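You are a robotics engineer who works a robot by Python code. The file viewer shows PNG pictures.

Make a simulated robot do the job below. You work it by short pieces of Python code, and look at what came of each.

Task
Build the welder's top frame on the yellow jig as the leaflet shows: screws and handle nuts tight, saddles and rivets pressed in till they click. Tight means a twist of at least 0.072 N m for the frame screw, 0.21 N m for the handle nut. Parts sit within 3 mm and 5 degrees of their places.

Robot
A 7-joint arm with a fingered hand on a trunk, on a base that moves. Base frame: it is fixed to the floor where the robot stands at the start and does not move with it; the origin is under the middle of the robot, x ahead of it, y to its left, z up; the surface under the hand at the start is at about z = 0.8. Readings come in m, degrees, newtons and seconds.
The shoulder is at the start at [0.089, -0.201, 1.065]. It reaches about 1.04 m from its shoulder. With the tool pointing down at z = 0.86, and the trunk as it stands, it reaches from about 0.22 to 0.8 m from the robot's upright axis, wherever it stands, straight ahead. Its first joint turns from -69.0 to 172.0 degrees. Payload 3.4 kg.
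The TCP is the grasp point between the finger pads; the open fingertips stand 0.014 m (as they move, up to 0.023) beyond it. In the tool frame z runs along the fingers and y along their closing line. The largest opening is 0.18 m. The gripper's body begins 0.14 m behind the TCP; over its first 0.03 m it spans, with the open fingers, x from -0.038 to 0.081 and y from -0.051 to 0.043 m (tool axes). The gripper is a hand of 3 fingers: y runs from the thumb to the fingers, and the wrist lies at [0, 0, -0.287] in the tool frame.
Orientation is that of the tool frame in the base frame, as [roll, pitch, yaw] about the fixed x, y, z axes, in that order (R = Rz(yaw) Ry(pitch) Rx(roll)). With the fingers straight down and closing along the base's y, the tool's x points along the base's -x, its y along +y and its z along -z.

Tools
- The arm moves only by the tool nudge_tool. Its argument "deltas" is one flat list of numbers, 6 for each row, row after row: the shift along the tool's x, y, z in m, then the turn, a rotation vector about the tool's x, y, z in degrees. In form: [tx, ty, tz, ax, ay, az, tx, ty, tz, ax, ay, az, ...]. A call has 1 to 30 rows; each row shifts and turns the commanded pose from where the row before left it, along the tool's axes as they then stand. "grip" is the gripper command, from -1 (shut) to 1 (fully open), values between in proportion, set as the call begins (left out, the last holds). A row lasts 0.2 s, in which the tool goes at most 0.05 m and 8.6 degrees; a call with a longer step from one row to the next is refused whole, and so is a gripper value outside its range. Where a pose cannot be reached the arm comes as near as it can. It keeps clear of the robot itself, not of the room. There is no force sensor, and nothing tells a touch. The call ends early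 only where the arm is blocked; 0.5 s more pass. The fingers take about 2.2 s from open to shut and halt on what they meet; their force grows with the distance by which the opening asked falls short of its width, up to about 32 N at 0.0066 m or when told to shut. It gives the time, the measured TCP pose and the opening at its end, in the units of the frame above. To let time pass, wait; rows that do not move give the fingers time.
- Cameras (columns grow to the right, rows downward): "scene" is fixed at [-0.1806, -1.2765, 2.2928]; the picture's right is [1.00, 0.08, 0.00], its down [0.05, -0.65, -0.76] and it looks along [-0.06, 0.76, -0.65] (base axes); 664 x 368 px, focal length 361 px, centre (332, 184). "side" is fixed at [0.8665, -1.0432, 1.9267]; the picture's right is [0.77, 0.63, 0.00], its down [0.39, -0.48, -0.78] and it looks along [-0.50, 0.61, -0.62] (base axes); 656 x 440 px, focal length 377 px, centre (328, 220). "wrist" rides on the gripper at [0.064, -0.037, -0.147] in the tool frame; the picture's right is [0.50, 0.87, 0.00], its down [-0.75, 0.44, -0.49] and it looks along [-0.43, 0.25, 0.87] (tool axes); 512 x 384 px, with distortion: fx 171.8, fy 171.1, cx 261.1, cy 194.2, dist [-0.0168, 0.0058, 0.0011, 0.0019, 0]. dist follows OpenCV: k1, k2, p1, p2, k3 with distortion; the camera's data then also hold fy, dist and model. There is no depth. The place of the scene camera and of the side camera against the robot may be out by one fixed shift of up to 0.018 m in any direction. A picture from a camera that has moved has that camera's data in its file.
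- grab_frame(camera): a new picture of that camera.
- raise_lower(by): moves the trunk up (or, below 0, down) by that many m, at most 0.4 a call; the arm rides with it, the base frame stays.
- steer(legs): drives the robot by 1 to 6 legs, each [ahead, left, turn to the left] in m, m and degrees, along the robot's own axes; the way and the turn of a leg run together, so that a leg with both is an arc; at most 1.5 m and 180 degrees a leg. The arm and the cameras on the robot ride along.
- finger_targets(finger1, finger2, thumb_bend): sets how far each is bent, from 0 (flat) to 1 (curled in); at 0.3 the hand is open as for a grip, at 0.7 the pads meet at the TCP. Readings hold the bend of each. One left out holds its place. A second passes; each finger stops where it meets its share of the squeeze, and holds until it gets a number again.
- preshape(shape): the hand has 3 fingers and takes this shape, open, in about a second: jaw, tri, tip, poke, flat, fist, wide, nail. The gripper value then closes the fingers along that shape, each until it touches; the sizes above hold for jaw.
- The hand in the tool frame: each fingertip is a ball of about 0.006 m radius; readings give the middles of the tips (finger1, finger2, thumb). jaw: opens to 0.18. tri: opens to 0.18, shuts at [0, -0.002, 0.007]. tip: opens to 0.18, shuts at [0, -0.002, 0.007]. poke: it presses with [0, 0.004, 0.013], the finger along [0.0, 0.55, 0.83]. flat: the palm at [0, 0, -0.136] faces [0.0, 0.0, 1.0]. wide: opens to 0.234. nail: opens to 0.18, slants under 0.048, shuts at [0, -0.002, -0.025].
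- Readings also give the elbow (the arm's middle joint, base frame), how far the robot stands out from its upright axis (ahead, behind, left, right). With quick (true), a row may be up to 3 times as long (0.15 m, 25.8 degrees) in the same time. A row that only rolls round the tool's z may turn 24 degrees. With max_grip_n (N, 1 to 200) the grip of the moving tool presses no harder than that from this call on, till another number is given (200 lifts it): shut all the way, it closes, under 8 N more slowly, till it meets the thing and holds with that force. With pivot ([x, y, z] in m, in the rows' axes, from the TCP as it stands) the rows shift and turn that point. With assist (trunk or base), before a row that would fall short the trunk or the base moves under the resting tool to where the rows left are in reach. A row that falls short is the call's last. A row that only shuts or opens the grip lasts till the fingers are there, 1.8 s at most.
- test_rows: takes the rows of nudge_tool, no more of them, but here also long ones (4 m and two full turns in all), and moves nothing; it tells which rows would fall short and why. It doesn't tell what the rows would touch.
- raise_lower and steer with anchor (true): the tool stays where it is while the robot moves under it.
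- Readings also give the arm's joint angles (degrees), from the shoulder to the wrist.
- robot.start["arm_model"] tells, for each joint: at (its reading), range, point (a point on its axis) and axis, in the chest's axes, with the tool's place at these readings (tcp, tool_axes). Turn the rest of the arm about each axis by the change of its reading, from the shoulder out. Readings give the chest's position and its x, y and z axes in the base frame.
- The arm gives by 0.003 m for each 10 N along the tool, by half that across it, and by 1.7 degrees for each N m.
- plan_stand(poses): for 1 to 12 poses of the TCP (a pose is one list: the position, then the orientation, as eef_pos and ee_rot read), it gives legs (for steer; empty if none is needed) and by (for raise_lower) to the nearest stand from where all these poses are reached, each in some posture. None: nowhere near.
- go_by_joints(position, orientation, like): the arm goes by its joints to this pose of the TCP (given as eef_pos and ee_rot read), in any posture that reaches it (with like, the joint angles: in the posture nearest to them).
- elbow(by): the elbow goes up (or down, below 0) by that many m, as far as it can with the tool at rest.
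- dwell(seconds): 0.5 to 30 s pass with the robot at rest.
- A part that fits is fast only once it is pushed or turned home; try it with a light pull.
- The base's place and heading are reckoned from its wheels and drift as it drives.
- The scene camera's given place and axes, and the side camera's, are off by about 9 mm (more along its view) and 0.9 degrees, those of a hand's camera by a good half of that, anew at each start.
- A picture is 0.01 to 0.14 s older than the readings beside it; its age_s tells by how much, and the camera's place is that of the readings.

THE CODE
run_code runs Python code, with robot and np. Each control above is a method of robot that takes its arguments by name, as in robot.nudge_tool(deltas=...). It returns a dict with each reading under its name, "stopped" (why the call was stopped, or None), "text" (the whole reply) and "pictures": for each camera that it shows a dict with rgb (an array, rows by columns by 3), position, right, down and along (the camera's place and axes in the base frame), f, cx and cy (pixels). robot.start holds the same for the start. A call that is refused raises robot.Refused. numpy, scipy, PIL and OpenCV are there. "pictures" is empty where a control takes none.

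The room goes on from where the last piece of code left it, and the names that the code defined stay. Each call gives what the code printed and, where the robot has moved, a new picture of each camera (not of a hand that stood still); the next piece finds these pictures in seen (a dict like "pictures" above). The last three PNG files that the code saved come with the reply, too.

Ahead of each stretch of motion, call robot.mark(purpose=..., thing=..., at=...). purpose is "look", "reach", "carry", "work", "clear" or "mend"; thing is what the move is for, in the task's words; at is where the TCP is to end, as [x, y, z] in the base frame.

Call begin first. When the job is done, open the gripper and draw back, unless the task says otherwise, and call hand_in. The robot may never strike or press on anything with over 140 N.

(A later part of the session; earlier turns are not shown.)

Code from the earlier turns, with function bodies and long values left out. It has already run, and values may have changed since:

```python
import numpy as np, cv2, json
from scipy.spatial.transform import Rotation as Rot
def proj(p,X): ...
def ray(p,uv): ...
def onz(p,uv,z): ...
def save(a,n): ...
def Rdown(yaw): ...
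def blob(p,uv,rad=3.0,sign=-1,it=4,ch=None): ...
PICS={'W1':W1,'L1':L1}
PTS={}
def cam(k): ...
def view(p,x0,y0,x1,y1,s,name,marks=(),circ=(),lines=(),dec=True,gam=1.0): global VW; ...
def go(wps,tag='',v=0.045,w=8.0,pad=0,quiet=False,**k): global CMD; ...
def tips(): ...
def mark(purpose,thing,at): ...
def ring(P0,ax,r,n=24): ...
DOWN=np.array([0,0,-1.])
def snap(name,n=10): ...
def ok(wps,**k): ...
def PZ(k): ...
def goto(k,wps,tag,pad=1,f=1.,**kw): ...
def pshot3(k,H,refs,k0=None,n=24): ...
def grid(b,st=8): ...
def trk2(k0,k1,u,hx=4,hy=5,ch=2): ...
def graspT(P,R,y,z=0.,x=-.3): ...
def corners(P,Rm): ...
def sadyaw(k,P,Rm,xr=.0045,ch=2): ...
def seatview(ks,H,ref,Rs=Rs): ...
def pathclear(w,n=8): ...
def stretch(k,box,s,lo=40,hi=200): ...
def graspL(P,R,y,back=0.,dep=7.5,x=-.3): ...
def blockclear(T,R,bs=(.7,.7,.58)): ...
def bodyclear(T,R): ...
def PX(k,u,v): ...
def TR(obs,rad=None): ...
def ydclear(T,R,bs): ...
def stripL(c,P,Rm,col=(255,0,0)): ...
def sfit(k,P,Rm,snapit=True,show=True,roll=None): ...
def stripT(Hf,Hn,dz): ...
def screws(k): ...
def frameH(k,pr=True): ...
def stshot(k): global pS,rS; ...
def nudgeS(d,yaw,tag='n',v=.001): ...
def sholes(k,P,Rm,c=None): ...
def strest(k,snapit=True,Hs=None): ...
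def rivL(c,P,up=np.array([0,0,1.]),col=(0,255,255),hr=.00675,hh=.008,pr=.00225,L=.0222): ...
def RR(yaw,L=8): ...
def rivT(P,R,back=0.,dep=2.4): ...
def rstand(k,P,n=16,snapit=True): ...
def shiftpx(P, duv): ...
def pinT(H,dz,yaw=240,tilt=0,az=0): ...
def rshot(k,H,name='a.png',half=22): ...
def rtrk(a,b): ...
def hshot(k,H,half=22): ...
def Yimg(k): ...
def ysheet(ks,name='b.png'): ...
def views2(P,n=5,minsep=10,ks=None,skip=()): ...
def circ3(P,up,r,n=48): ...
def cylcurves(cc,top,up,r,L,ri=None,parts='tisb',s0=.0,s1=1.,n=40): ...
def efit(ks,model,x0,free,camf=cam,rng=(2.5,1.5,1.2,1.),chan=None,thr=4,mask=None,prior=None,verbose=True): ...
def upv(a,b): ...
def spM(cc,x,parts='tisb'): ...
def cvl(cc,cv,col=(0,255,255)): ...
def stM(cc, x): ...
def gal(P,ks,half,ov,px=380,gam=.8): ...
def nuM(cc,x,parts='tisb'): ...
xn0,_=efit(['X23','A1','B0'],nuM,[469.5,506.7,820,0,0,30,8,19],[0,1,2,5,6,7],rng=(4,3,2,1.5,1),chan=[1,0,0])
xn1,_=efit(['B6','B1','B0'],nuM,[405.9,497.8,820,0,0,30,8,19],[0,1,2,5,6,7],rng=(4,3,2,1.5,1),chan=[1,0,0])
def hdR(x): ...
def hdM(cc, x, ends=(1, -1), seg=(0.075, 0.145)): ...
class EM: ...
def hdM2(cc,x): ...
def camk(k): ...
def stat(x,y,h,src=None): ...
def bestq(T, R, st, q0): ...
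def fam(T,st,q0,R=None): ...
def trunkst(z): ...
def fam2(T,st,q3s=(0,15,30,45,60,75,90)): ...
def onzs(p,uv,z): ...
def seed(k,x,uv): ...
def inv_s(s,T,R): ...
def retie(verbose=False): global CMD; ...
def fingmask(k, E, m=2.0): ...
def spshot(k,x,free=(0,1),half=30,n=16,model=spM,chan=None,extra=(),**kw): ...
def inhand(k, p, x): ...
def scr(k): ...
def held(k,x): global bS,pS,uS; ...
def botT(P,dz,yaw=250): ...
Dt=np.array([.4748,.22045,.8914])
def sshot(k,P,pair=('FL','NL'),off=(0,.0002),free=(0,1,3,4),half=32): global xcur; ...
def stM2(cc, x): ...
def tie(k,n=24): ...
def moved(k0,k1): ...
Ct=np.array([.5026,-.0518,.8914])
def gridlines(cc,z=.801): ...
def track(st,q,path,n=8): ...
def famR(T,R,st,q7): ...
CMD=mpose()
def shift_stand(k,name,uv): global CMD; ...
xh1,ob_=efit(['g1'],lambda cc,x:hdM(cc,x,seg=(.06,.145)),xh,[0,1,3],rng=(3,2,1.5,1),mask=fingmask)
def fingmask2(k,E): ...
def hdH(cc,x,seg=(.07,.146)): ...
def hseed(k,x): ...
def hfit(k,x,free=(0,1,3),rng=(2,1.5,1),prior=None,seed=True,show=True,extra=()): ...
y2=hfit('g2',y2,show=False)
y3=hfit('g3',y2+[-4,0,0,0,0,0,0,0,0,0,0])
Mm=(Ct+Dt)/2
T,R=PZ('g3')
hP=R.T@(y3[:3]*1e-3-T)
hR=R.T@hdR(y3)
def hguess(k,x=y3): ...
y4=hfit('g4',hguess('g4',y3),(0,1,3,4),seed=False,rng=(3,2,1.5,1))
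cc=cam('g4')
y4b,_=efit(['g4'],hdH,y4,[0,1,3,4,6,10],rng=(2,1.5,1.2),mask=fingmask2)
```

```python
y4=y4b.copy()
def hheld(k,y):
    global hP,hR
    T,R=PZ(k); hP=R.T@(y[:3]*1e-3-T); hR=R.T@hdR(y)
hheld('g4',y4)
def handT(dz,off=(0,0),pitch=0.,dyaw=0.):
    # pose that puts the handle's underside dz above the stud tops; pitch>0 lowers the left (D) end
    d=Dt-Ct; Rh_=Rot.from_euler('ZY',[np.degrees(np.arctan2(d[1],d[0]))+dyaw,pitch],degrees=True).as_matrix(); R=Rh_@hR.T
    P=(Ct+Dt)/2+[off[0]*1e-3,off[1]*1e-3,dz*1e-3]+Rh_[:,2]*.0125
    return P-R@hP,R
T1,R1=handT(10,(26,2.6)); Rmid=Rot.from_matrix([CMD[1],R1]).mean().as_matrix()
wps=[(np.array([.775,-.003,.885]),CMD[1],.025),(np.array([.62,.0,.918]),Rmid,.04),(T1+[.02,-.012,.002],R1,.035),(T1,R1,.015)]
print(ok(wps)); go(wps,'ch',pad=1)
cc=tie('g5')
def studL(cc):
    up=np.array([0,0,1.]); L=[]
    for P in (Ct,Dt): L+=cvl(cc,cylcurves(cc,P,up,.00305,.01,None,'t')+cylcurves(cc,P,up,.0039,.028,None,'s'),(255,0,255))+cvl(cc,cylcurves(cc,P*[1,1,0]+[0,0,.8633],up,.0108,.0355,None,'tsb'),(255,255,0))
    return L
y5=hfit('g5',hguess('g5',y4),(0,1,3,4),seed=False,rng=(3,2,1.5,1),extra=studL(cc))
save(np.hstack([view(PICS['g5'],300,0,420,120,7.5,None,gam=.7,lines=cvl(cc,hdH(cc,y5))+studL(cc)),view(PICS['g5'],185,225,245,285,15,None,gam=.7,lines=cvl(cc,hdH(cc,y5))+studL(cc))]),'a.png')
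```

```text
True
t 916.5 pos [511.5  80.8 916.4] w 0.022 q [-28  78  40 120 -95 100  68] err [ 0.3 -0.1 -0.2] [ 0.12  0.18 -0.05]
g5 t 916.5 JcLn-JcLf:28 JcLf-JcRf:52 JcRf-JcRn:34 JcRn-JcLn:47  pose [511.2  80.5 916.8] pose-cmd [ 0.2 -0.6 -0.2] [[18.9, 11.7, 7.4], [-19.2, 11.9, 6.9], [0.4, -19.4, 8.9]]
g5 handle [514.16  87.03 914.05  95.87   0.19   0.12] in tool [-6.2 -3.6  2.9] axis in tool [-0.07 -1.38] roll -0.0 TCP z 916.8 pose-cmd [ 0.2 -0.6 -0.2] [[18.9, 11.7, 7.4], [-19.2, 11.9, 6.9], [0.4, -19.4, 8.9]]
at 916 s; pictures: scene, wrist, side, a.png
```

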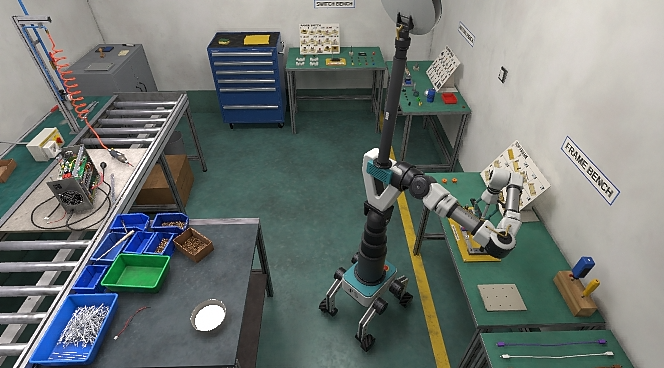

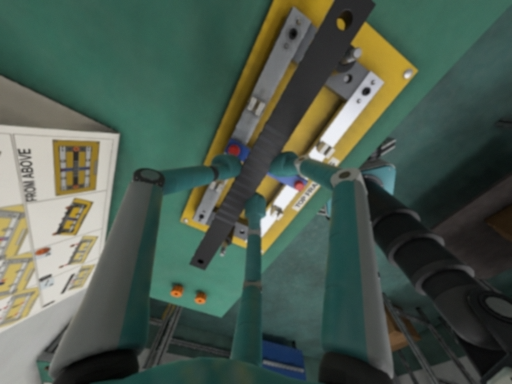

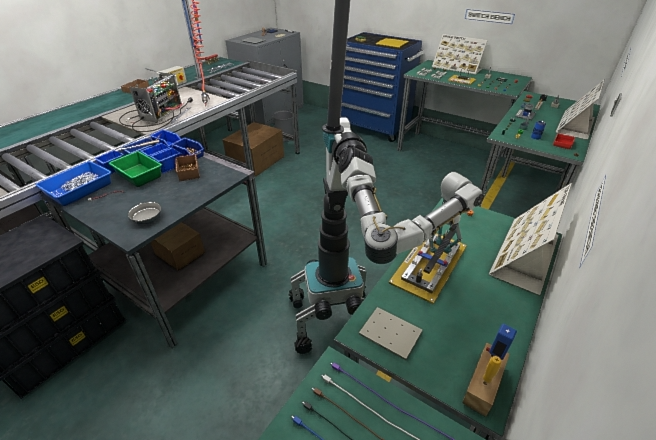

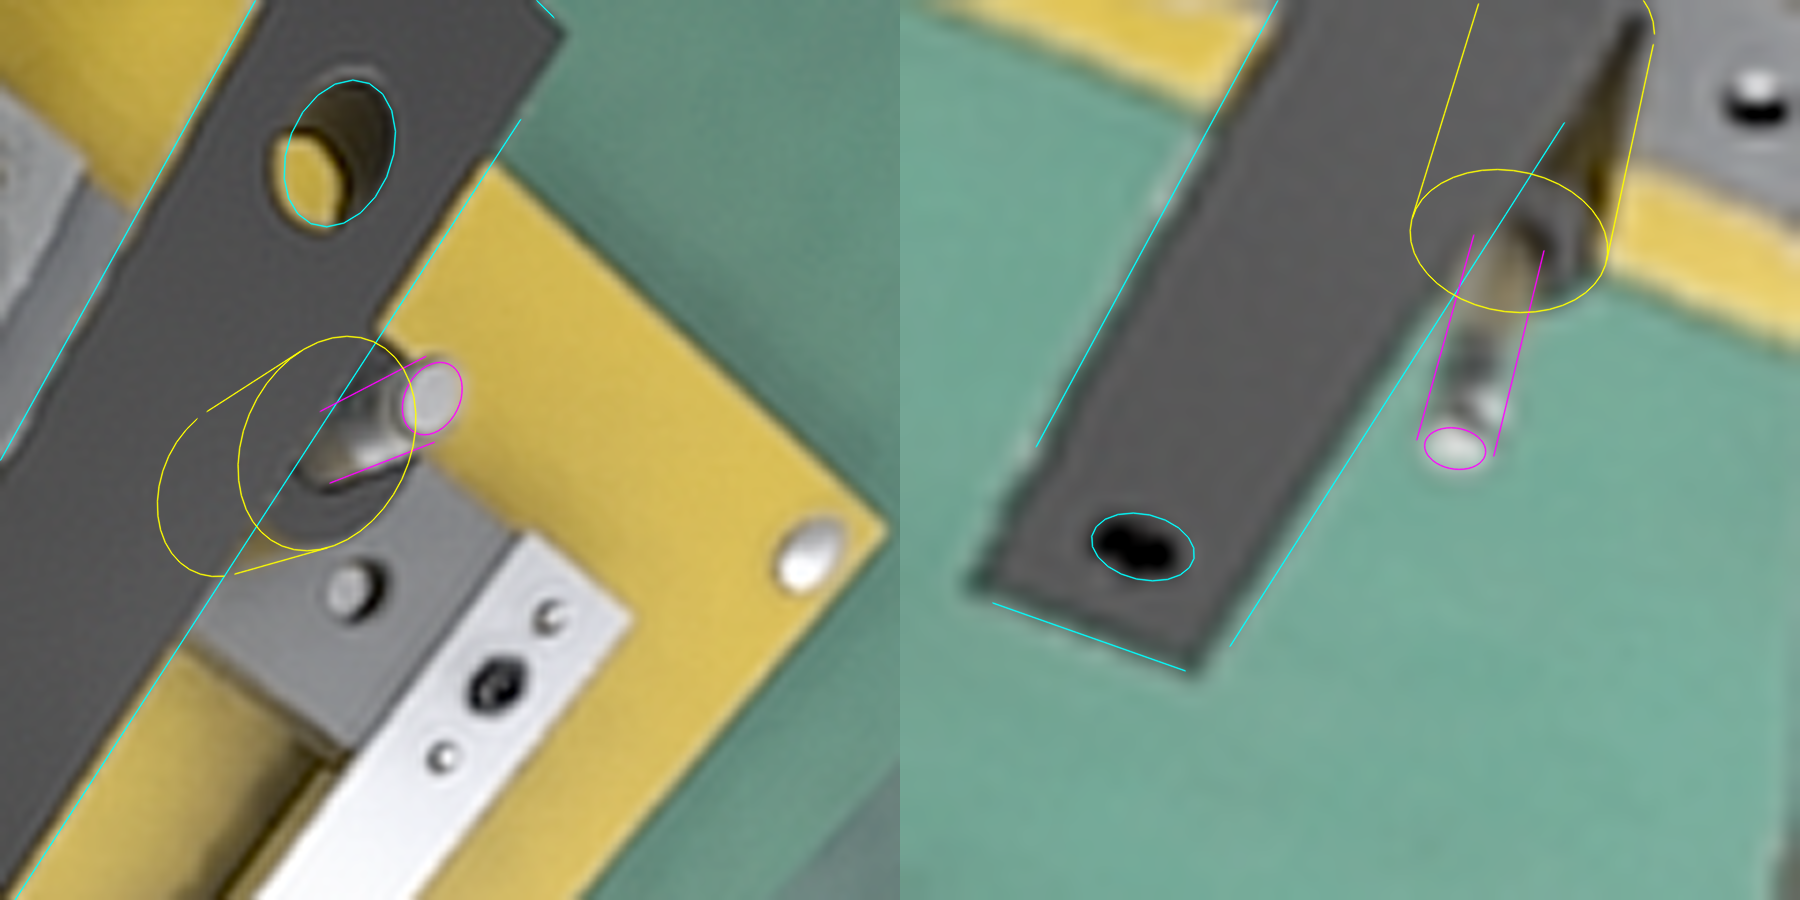

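```python
def holeM(cc,x):  # top x,y,z, bottom dx,dy, D
    P=x[:3]*1e-3; Bt=P+[x[3]*1e-3,x[4]*1e-3,-.0125]; v=(Bt-cc['position'])*[1,1,0]; a0=np.arctan2(v[1],v[0]); t=a0+np.linspace(-.75,.75,14); n=np.c_[np.cos(t),np.sin(t),0*t]
    return [('i',*circ3(P,np.array([0,0,1.]),x[5]/2e3,36)),('e',Bt+n*x[5]/2e3,n)]
def holes(k,y,show=True,extra=(),bottom=True):
    cc=cam(k); R=hdR(y); Pn=y[:3]-R[:,0]*y[9]/2; Pf=y[:3]+R[:,0]*y[9]/2
    m=holeM if bottom else (lambda cc,x:holeM(cc,x)[:1])
    xn,o1=efit([k],m,np.r_[Pn,0,0,9.2],[0,1,3,4,5] if bottom else [0,1,5],rng=(2.5,2,1.5),verbose=False)
    uf=blob(PICS[k],proj(cc,Pf*1e-3),4.5,-1); d=ray(cc,uf); O=cc['position']; Hn=xn[:3]*1e-3
    b_=(O-Hn)@d; t=-b_+np.sqrt(b_**2-((O-Hn)@(O-Hn)-(y[9]*1e-3)**2)); Hf=O+d*t
    print(k,'near hole',np.round(xn,2),'far hole',np.round(Hf*1e3,2),'| model',np.round(Pn,1),np.round(Pf,1))
    if show:
        L=cvl(cc,m(cc,xn))+[(proj(cc,ring(Hf,DOWN,.0046)),(0,255,255))]+list(extra); u=proj(cc,Hn); E,_,gd,_=o1[k]
        save(np.hstack([view(PICS[k],int(u[0])-32,0,int(u[0])+28,60,15,None,gam=.7,lines=L,marks=[(e,(255,0,0)) for e in E[gd]]),view(PICS[k],int(uf[0])-18,int(uf[1])-32,int(uf[0])+27,int(uf[1])+13,20,None,gam=.7,lines=L)]),'a.png')
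    return xn,Hf*1e3
holes('g3',y3,False,bottom=False); holes('g4',y4,False); xn5,xf5=holes('g5',y5)
efit(['g5'],hdH,y5,[0,1,3,4,6],rng=(2,1.5,1.2),mask=fingmask2)
cc=cam('g5')
for P in (Ct,Dt): efit(['g5'],lambda cc,x:cylcurves(cc,x[:3]*1e-3,np.array([0,0,1.]),x[3]/2e3,.01,None,'t'),np.r_[P*1e3,6.1],[0,1,3],rng=(1.5,1.2))
print(onz(cc,blob(PICS['g5'],proj(cc,Dt),3,1),Dt[2]))
```

```text
g3 near hole [ 836.76 -136.41  813.22    0.      0.      9.1 ] far hole [785.2  132.35 814.11] | model [ 837.5 -136.4  813.2] [786.  132.4 813.2]
g4 near hole [ 834.07 -133.67  837.19   -0.22   -0.22    9.37] far hole [782.02 134.99 834.05] | model [ 834.4 -133.9  837.2] [782.5 134.8 833.2]
g5 near hole [528.27 -48.97 914.52  -0.28  -0.04   9.44] far hole [500.8  223.31 913.9 ] | model [528.2 -49.1 914.5] [500.2 223.1 913.6]
[514.41  87.12 914.05  95.79   0.23   0.12  22.55 303.24  12.78 273.67
   9.25] sd [0.06 0.14 0.03 0.1  0.11] n 99 med 0.19
[502.69 -51.7  891.4    5.52] sd [0.08 0.08 0.12] n 35 med 0.11
[474.69 220.57 891.4    5.78] sd [0.14 0.16 0.21] n 40 med 0.09
[0.4745526  0.22071418 0.8914    ]
at 916 s; pictures: a.png
```

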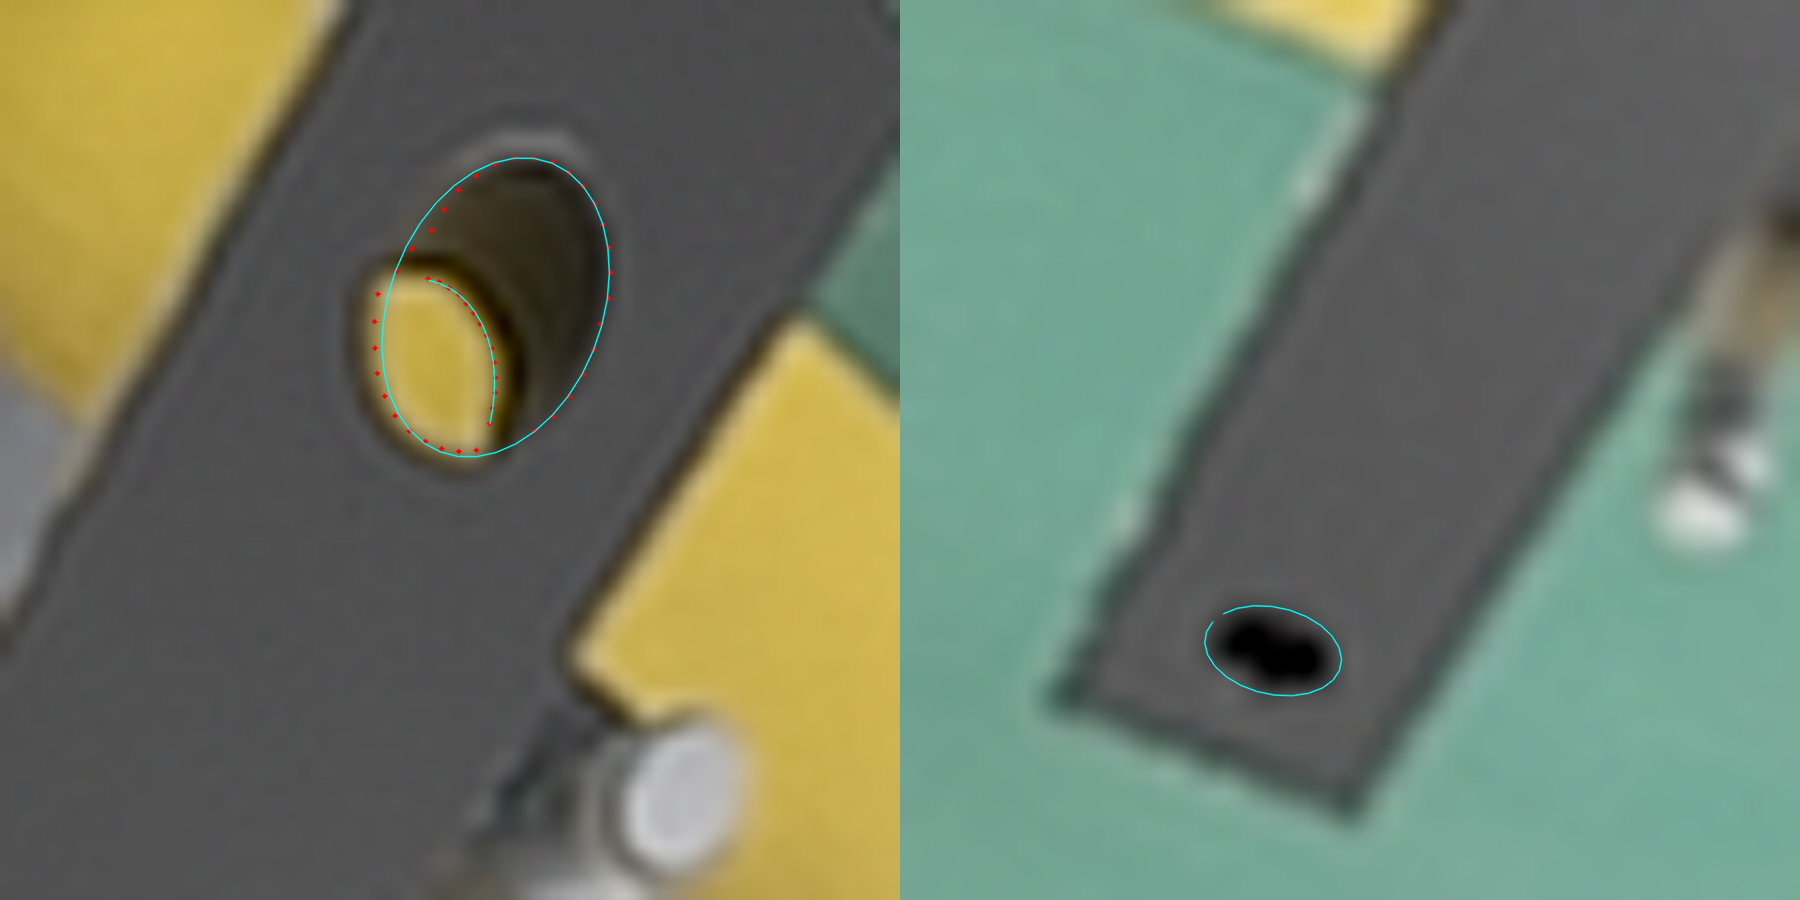

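```python
Ct=np.array([.50265,-.05175,.8914]); Dt=np.array([.4747,.22055,.8914])
y5[:5]=[514.35,87.15,914.1,95.77,.17]; y5[6]=22.8; hheld('g5',y5)
T2,R2=handT(3)
goto('g5',[handT(8,(6,.6))+(.01,),(T2,R2,.004)],'ch',pad=1)
def hshot2(k,bottom=True):
    global ycur
    cc=tie(k); y=hfit(k,hguess(k,y5),(0,1,3,4),seed=False,rng=(2,1.5,1.2),show=False); ycur=y
    xn,xf=holes(k,y,extra=studL(cc),bottom=bottom); R=hdR(y); s=scr(k); print({n:np.round(s[n][:2]*1e3,1) for n in s})
    print('near hole - stud',np.round(xn[:2]+xn[3:5]*.5-Ct[:2]*1e3,2),'far hole - stud',np.round(xf[:2]-Dt[:2]*1e3,2),'by edges',np.round((y[:3]-R[:,0]*y[9]/2)[:2]-Ct[:2]*1e3,2),np.round((y[:3]+R[:,0]*y[9]/2)[:2]-Dt[:2]*1e3,2),'gaps',np.round([xn[2]-903.9,xf[2]-903.9],1))
hshot2('g6'); s=scr('g5'); print({n:np.round(s[n][:2]*1e3,1) for n in s})
```

```text
t 917.7 pos [485.9  76.8 910.7] w 0.022 q [-28  76  40 125 -96 102  70] err [ 0.6 -1.6  1. ] [-0.05  0.17 -0.14]
g6 t 917.7 JcLn-JcLf:44 JcLf-JcRf:49 JcRf-JcRn:25 JcRn-JcLn:40  pose [485.3  76.9 910.4] pose-cmd [ 0.2 -1.6  0.6] [[18.9, 11.7, 7.4], [-19.2, 11.9, 6.9], [0.4, -19.4, 8.9]]
g6 handle [488.6   83.63 907.66  95.77   0.28   0.1 ] in tool [-6.3 -3.9  2.9] axis in tool [ 0.   -1.46] roll -0.0 TCP z 910.4 pose-cmd [ 0.2 -1.6  0.6] [[18.9, 11.7, 7.4], [-19.2, 11.9, 6.9], [0.4, -19.4, 8.9]]
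g6 near hole [502.46 -52.47 908.33  -0.42  -0.12   9.35] far hole [474.95 219.81 907.3 ] | model [502.4 -52.5 908.3] [474.8 219.8 907. ]
{'NR': array([451.2, -57.6]), 'FR': array([554.6, -46.7]), 'NL': array([423.4, 215.1]), 'FL': array([526.6, 226.6])}
near hole - stud [-0.4  -0.78] far hole - stud [ 0.25 -0.74] by edges [-0.29 -0.76] [ 0.14 -0.79] gaps [4.4 3.4]
{'NR': array([451.2, -57.6]), 'FR': array([554.3, -46.7]), 'FL': array([526.6, 226.1])}
at 918 s; pictures: scene, wrist, side, a.png
```

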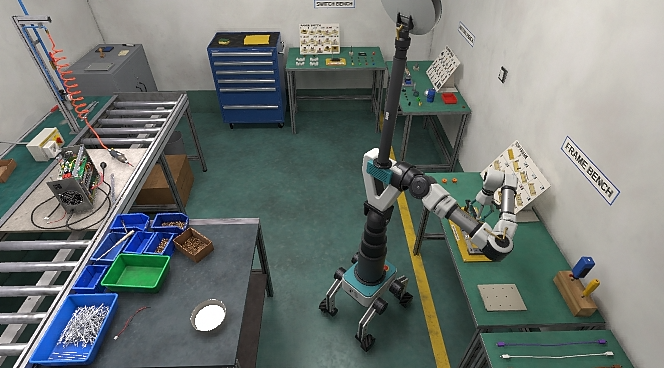

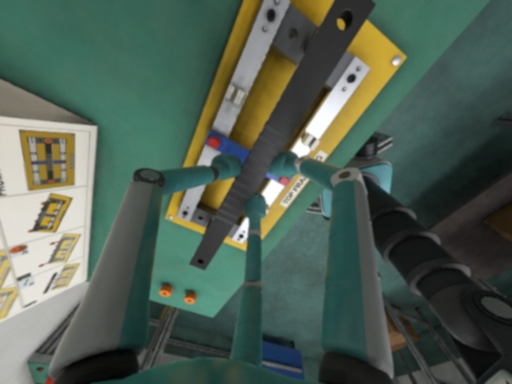

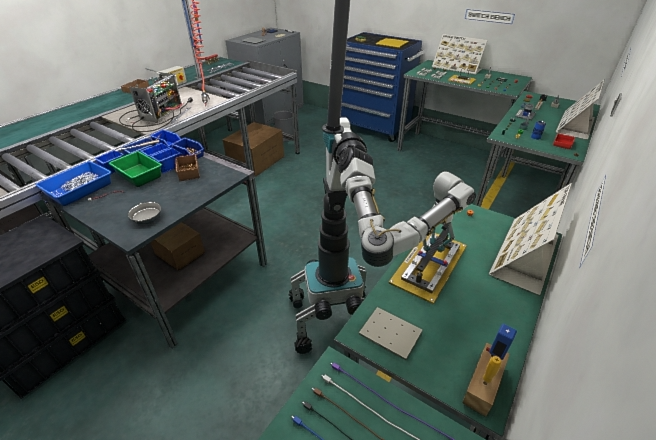

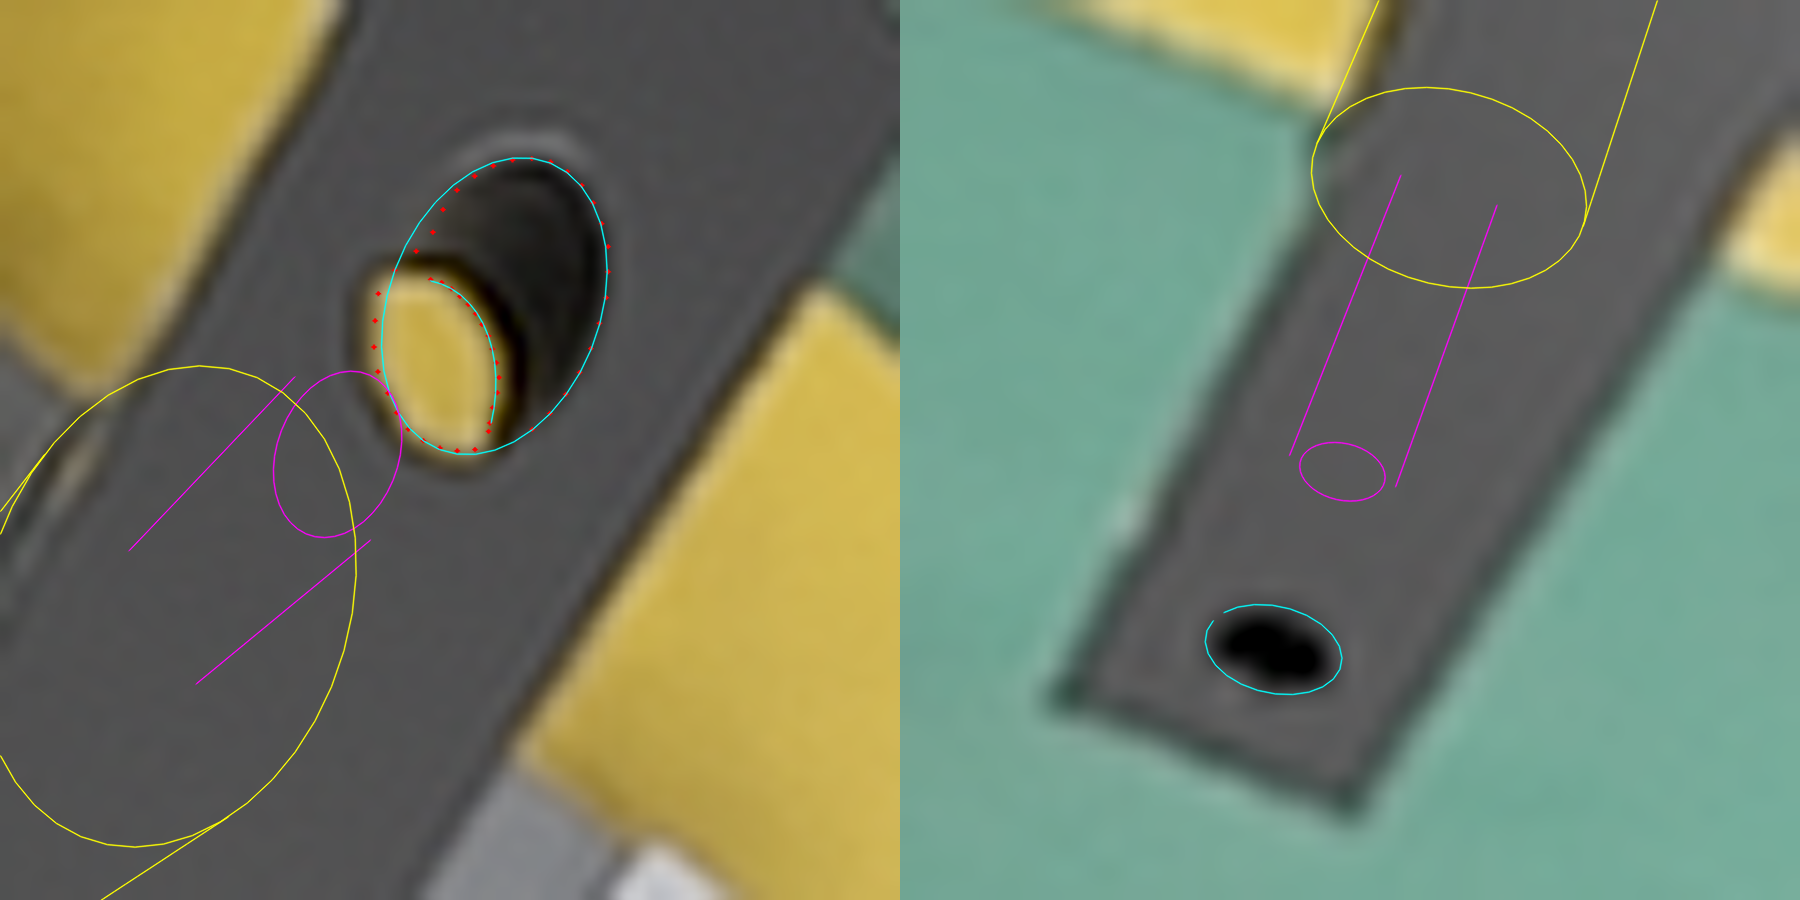

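```python
Rz=lambda a:Rot.from_euler('z',a,degrees=True).as_matrix()
z0=CMD[0].copy(); R0=Rz(.1)@CMD[1]
go([(z0+[0,.001,-.002],R0,.002),(z0+[0,.001,-.008],R0,.002)],'ih',pad=1)
hshot2('g7',bottom=False)
```

```text
t 919.2 pos [484.9  78.  902. ] w 0.022 q [-28  76  39 124 -97 100  70] err [-0.2 -1.5  0.3] [-0.06  0.27 -0.24]
g7 t 919.2 JcLn-JcLf:43 JcLf-JcRf:46 JcRf-JcRn:25 JcRn-JcLn:40  pose [485.8  78.2 902.1] pose-cmd [ 0.5 -1.4  0.3] [[18.9, 11.7, 7.4], [-19.2, 11.9, 6.9], [0.4, -19.4, 8.9]]
g7 handle [489.12  84.91 899.38  95.79   0.25   0.13] in tool [-6.3 -3.9  2.8] axis in tool [ 0.01 -1.45] roll -0.0 TCP z 902.1 pose-cmd [ 0.5 -1.4  0.3] [[18.9, 11.7, 7.4], [-19.2, 11.9, 6.9], [0.4, -19.4, 8.9]]
g7 near hole [502.97 -51.17 899.97   0.     0.     9.33] far hole [475.43 221.1  899.12] | model [502.9 -51.2 900. ] [475.3 221.  898.8]
{'NR': array([451.2, -57.6]), 'NL': array([423.3, 215.2]), 'FL': array([526.6, 226.5])}
near hole - stud [0.32 0.58] far hole - stud [0.73 0.55] by edges [0.26 0.53] [0.62 0.5 ] gaps [-3.9 -4.8]
at 919 s; pictures: scene, wrist, side, a.png
```

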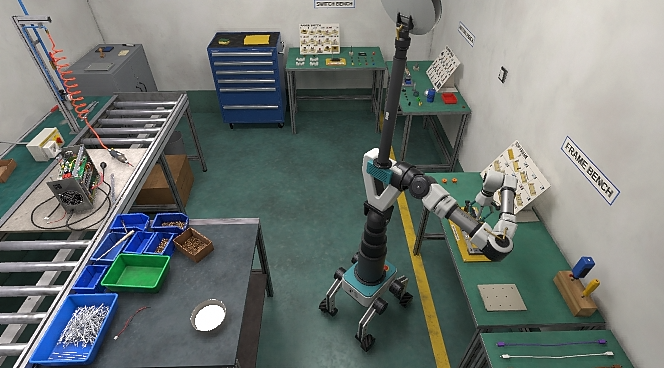

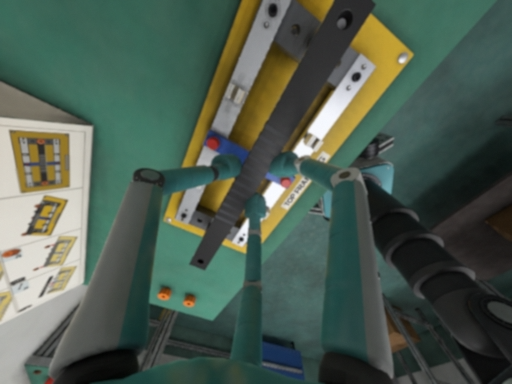

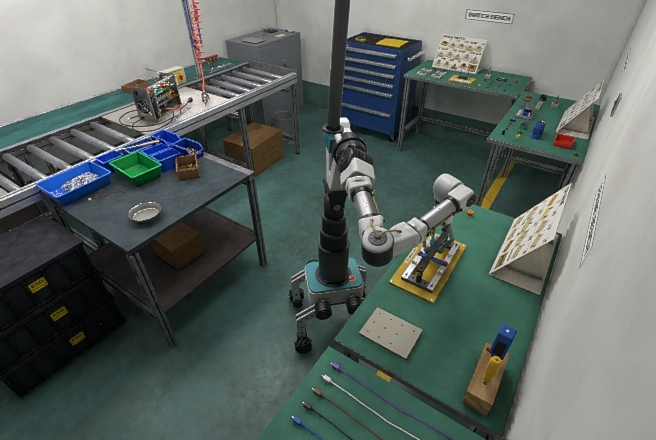

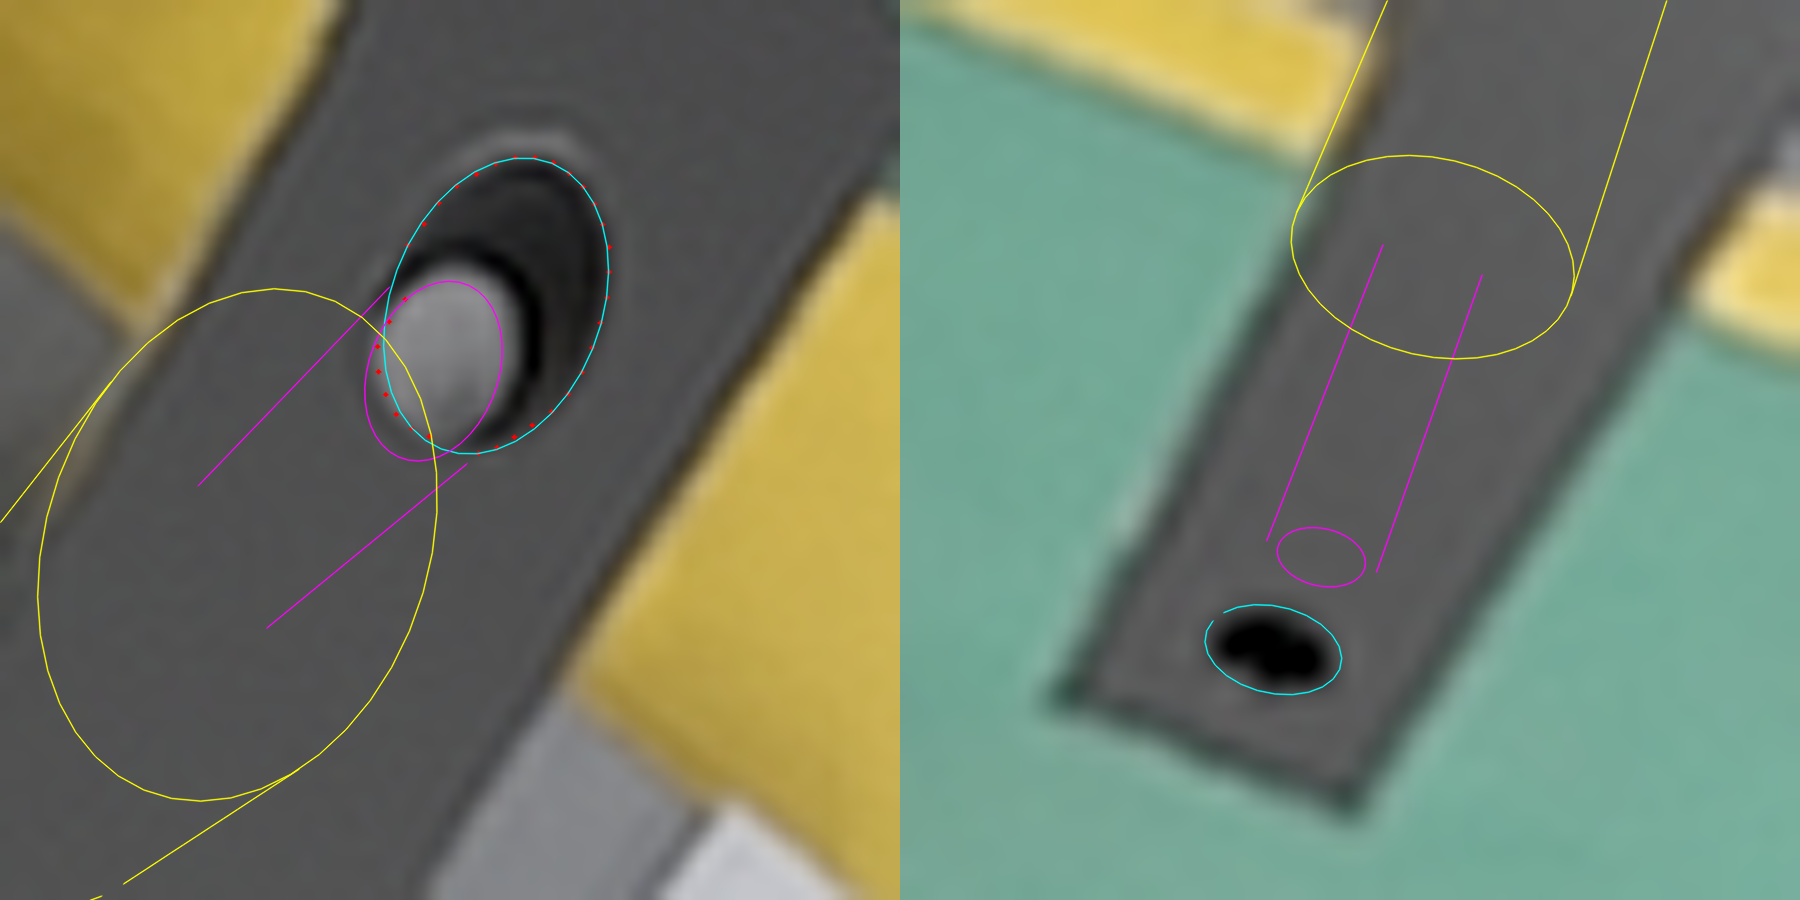

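```python
z0=CMD[0].copy()
go([(z0+[-.0003,-.0004,-.018],CMD[1],.005),(z0+[-.0003,-.0004,-.0248],CMD[1],.003)],'ih',pad=1)
cc=tie('g8'); y8=hfit('g8',hguess('g8',y5),(0,1,3,4),seed=False,rng=(2,1.5,1.2),extra=studL(cc))
```

```text
t 920.9 pos [486.1  78.7 879.7] w 0.0186 q [-30  75  37 124 -99  97  70] err [ 1.1 -0.6  2.7] [ 0.05  0.18 -0.14]
g8 t 920.9 JcLn-JcLf:45 JcLf-JcRf:42 JcRf-JcRn:24 JcRn-JcLn:40  pose [485.2  78.4 879.8] pose-cmd [ 0.4 -0.8  2.8] [[18.9, 9.8, 7.6], [-17.5, 9.9, 7.9], [0.5, -17.7, 8.8]]
g8 handle [489.19  84.51 877.04  95.74  -0.15   0.1 ] in tool [-5.6 -4.5  2.8] axis in tool [ 0.09 -1.05] roll -0.0 TCP z 879.8 pose-cmd [ 0.4 -0.8  2.8] [[18.9, 9.8, 7.6], [-17.5, 9.9, 7.9], [0.5, -17.7, 8.8]]
at 921 s; pictures: scene, wrist, side, a.png
```

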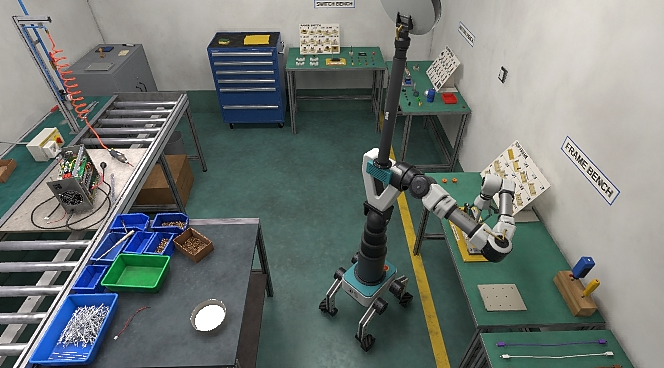

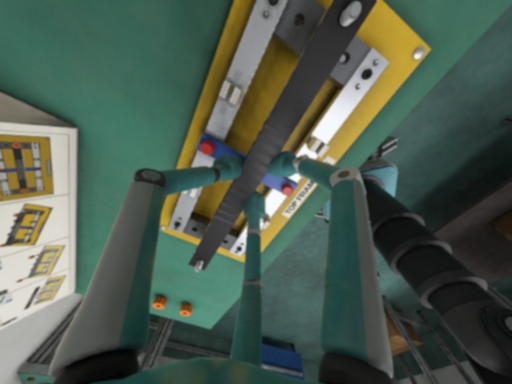

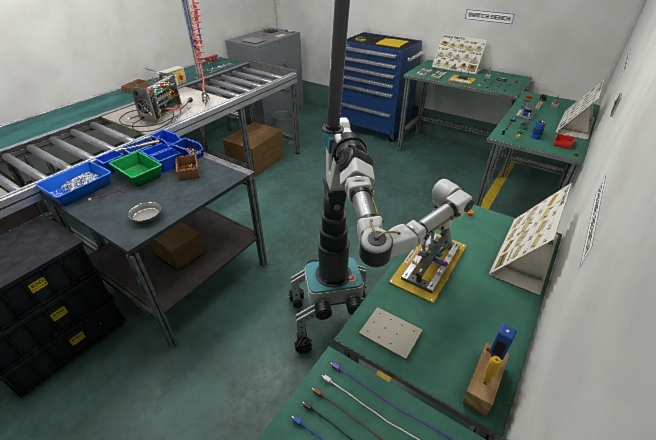

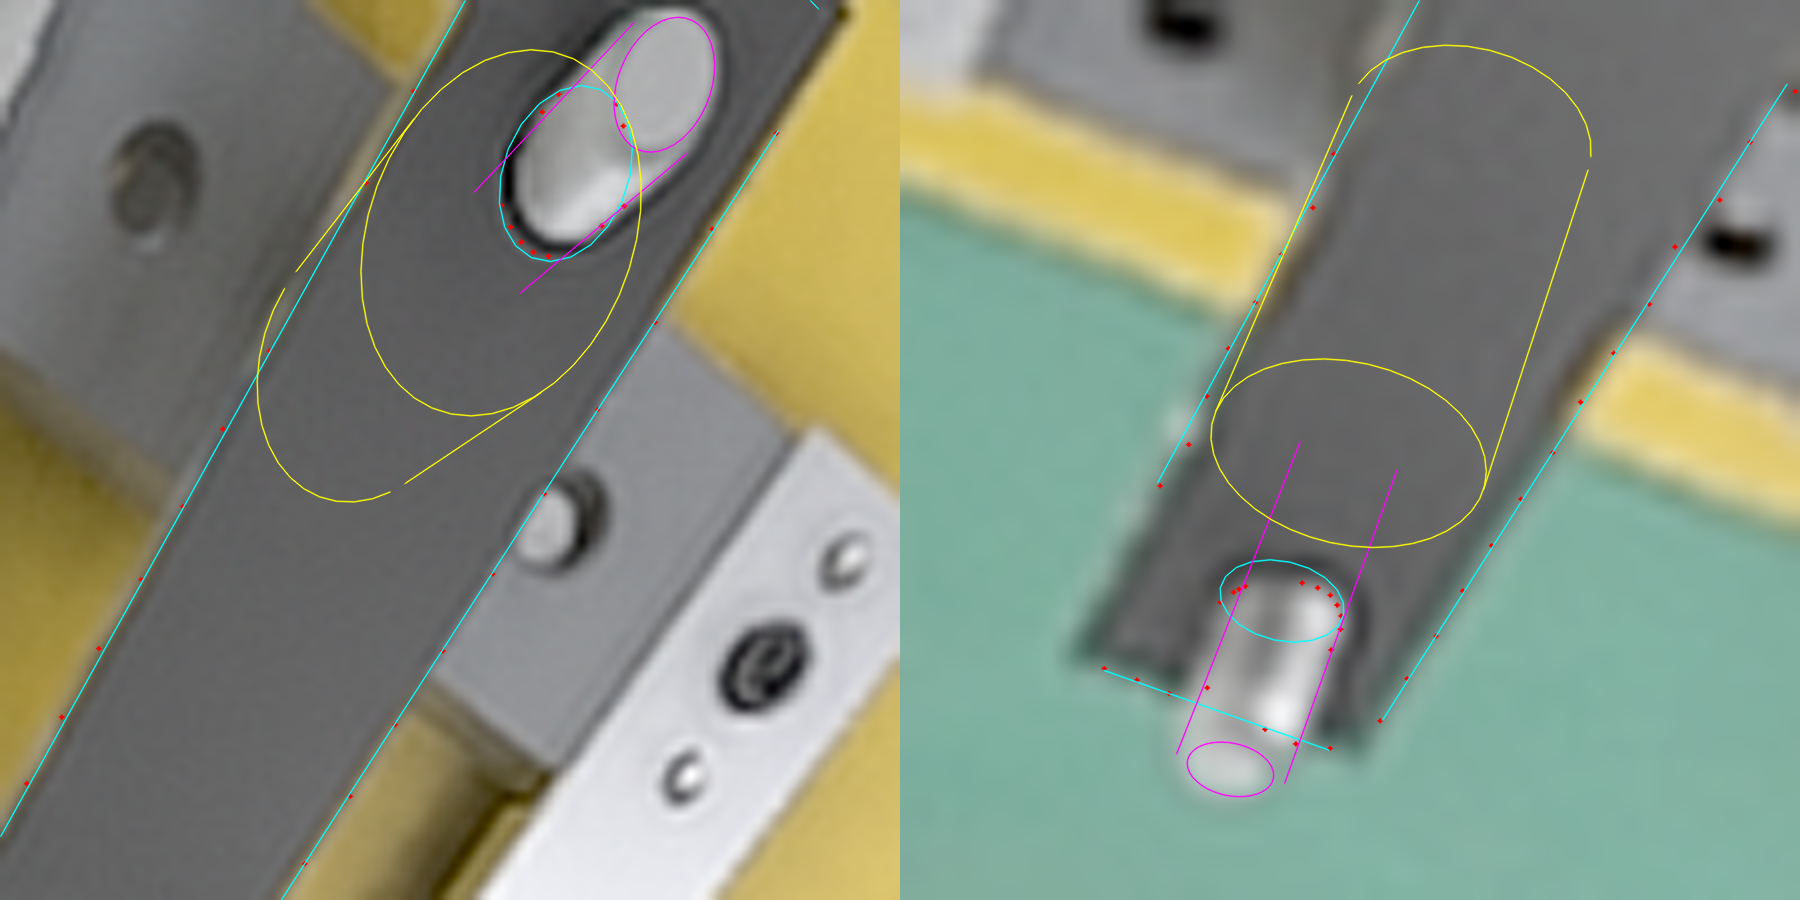

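```python
mark('clear','handle',[.53,.13,.93])
z0=CMD[0].copy()
go([(z0+[0,0,.0015],CMD[1],.0015),(z0+[0,0,.0016],CMD[1],.0015),(z0+[0,0,.0017],CMD[1],.0015),(z0+[0,0,.022],CMD[1],.01),(np.array([.53,.13,.93]),Rdown(268),.035)],'up',grip=-.47,pad=1)
cc=tie('g9')
y9=np.r_[488.7,84.4,876.5,95.86,0,0,22.8,303.3,12.5,273.7,9.2]
view(PICS['g9'],150,0,450,280,5,'a.png',gam=.7,lines=cvl(cc,hdH(cc,y9))+studL(cc))
ks=['f0','f1','f2','f3','f12','f13','X23','A1','B6','B1']
for x_ in (xn0,xn1):
    kk=[k for k in ['f0','f1','f2','f12','f7','f8','g8','X23','A1'] if 12<proj(cam(k),x_[:3]*1e-3)[0]<500]
    print(kk); efit(kk,nuM,x_,[0,1,2,5,6,7],rng=(2,1.5,1),chan=[1,0,0],mask=fingmask)
```

```text
t 924.1 pos [531.1 127.7 929.7] w 0.0473 q [-27  94  31 114 -87  89  79] err [ 1.1 -2.3 -0.3] [ 0.11  0.18 -0.04]
g9 t 924.1 JcLn-JcLf:39 JcLf-JcRf:49 JcRn-JcLn:47  pose [530.2 128.3 930.2] pose-cmd [ 0.3 -1.7  0.2] [[26.7, 14.8, 7.2], [-26.5, 14.4, 7.2], [0.1, -29.5, 7.1]]
['f0', 'f1', 'f2', 'f12', 'f7', 'f8', 'g8', 'X23', 'A1']
[469.43 506.39 819.82   0.     0.    28.09   7.71  13.54] sd [0.04 0.05 0.05 0.07 0.1  0.11] n 809 med 0.23
['f0', 'f1', 'f2', 'f12', 'f7', 'g8', 'A1']
[405.63 498.26 819.8    0.     0.    28.46   7.83  13.62] sd [0.05 0.04 0.07 0.07 0.1  0.17] n 539 med 0.2
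at 924 s; pictures: scene, wrist, side, a.png
```

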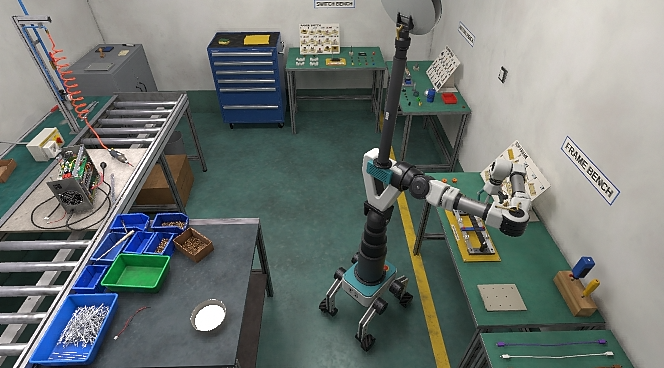

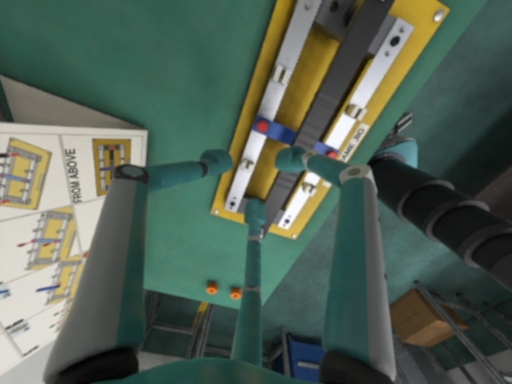

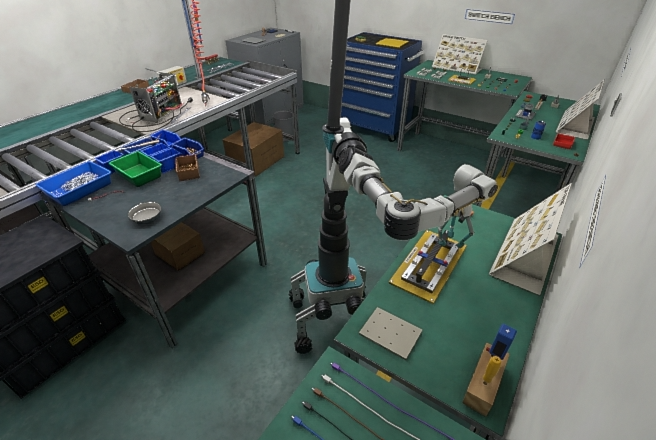

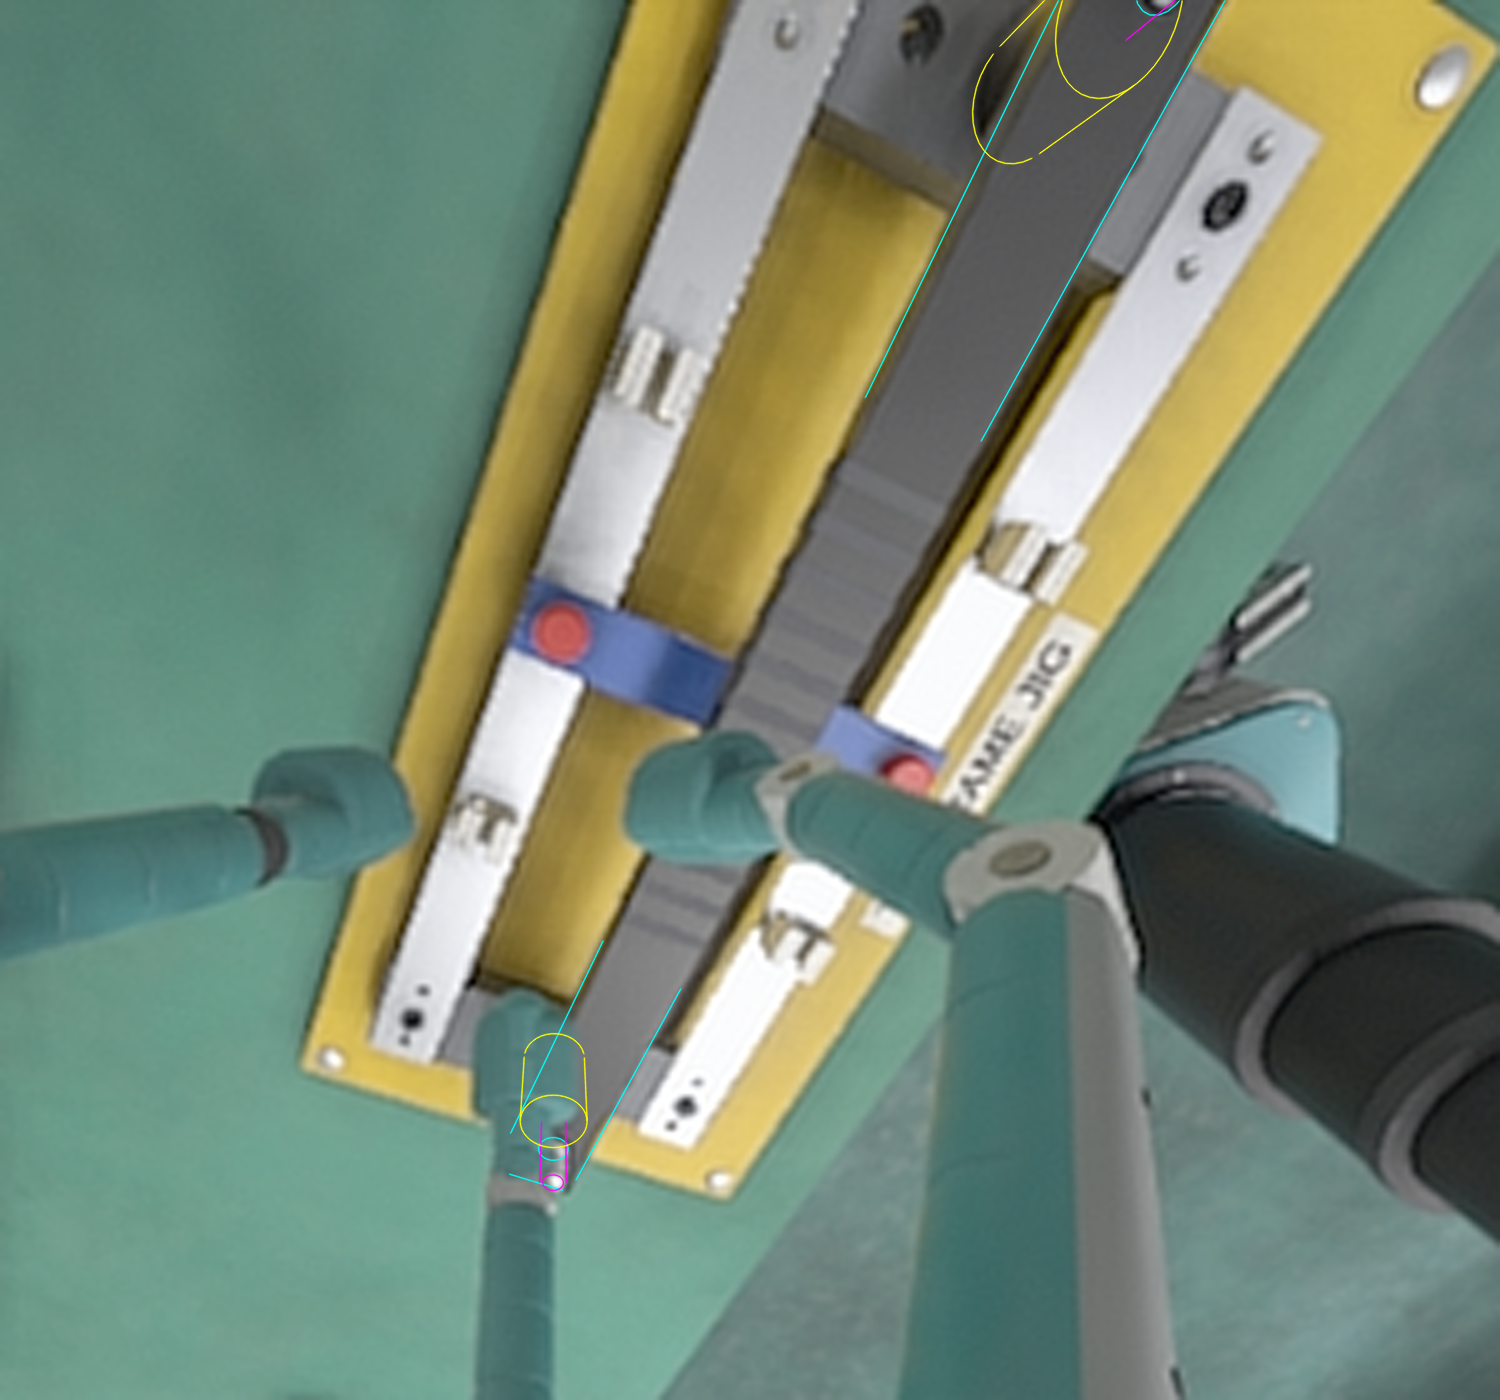

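```python
def rot(a): return np.ascontiguousarray(np.rot90(a,1))
A=view(PICS['f13'],0,250,90,340,10,None,gam=1.); B=view(PICS['f12'],20,230,110,320,10,None)
save(np.hstack([A,B]),'a.png')
ims=gal(np.array([.4694,.5064,.809]),['f7','f8','g8','g5'],.022,None,460,.8); save(np.hstack(ims),'b.png')
```

```text
at 924 s; pictures: a.png, b.png
```

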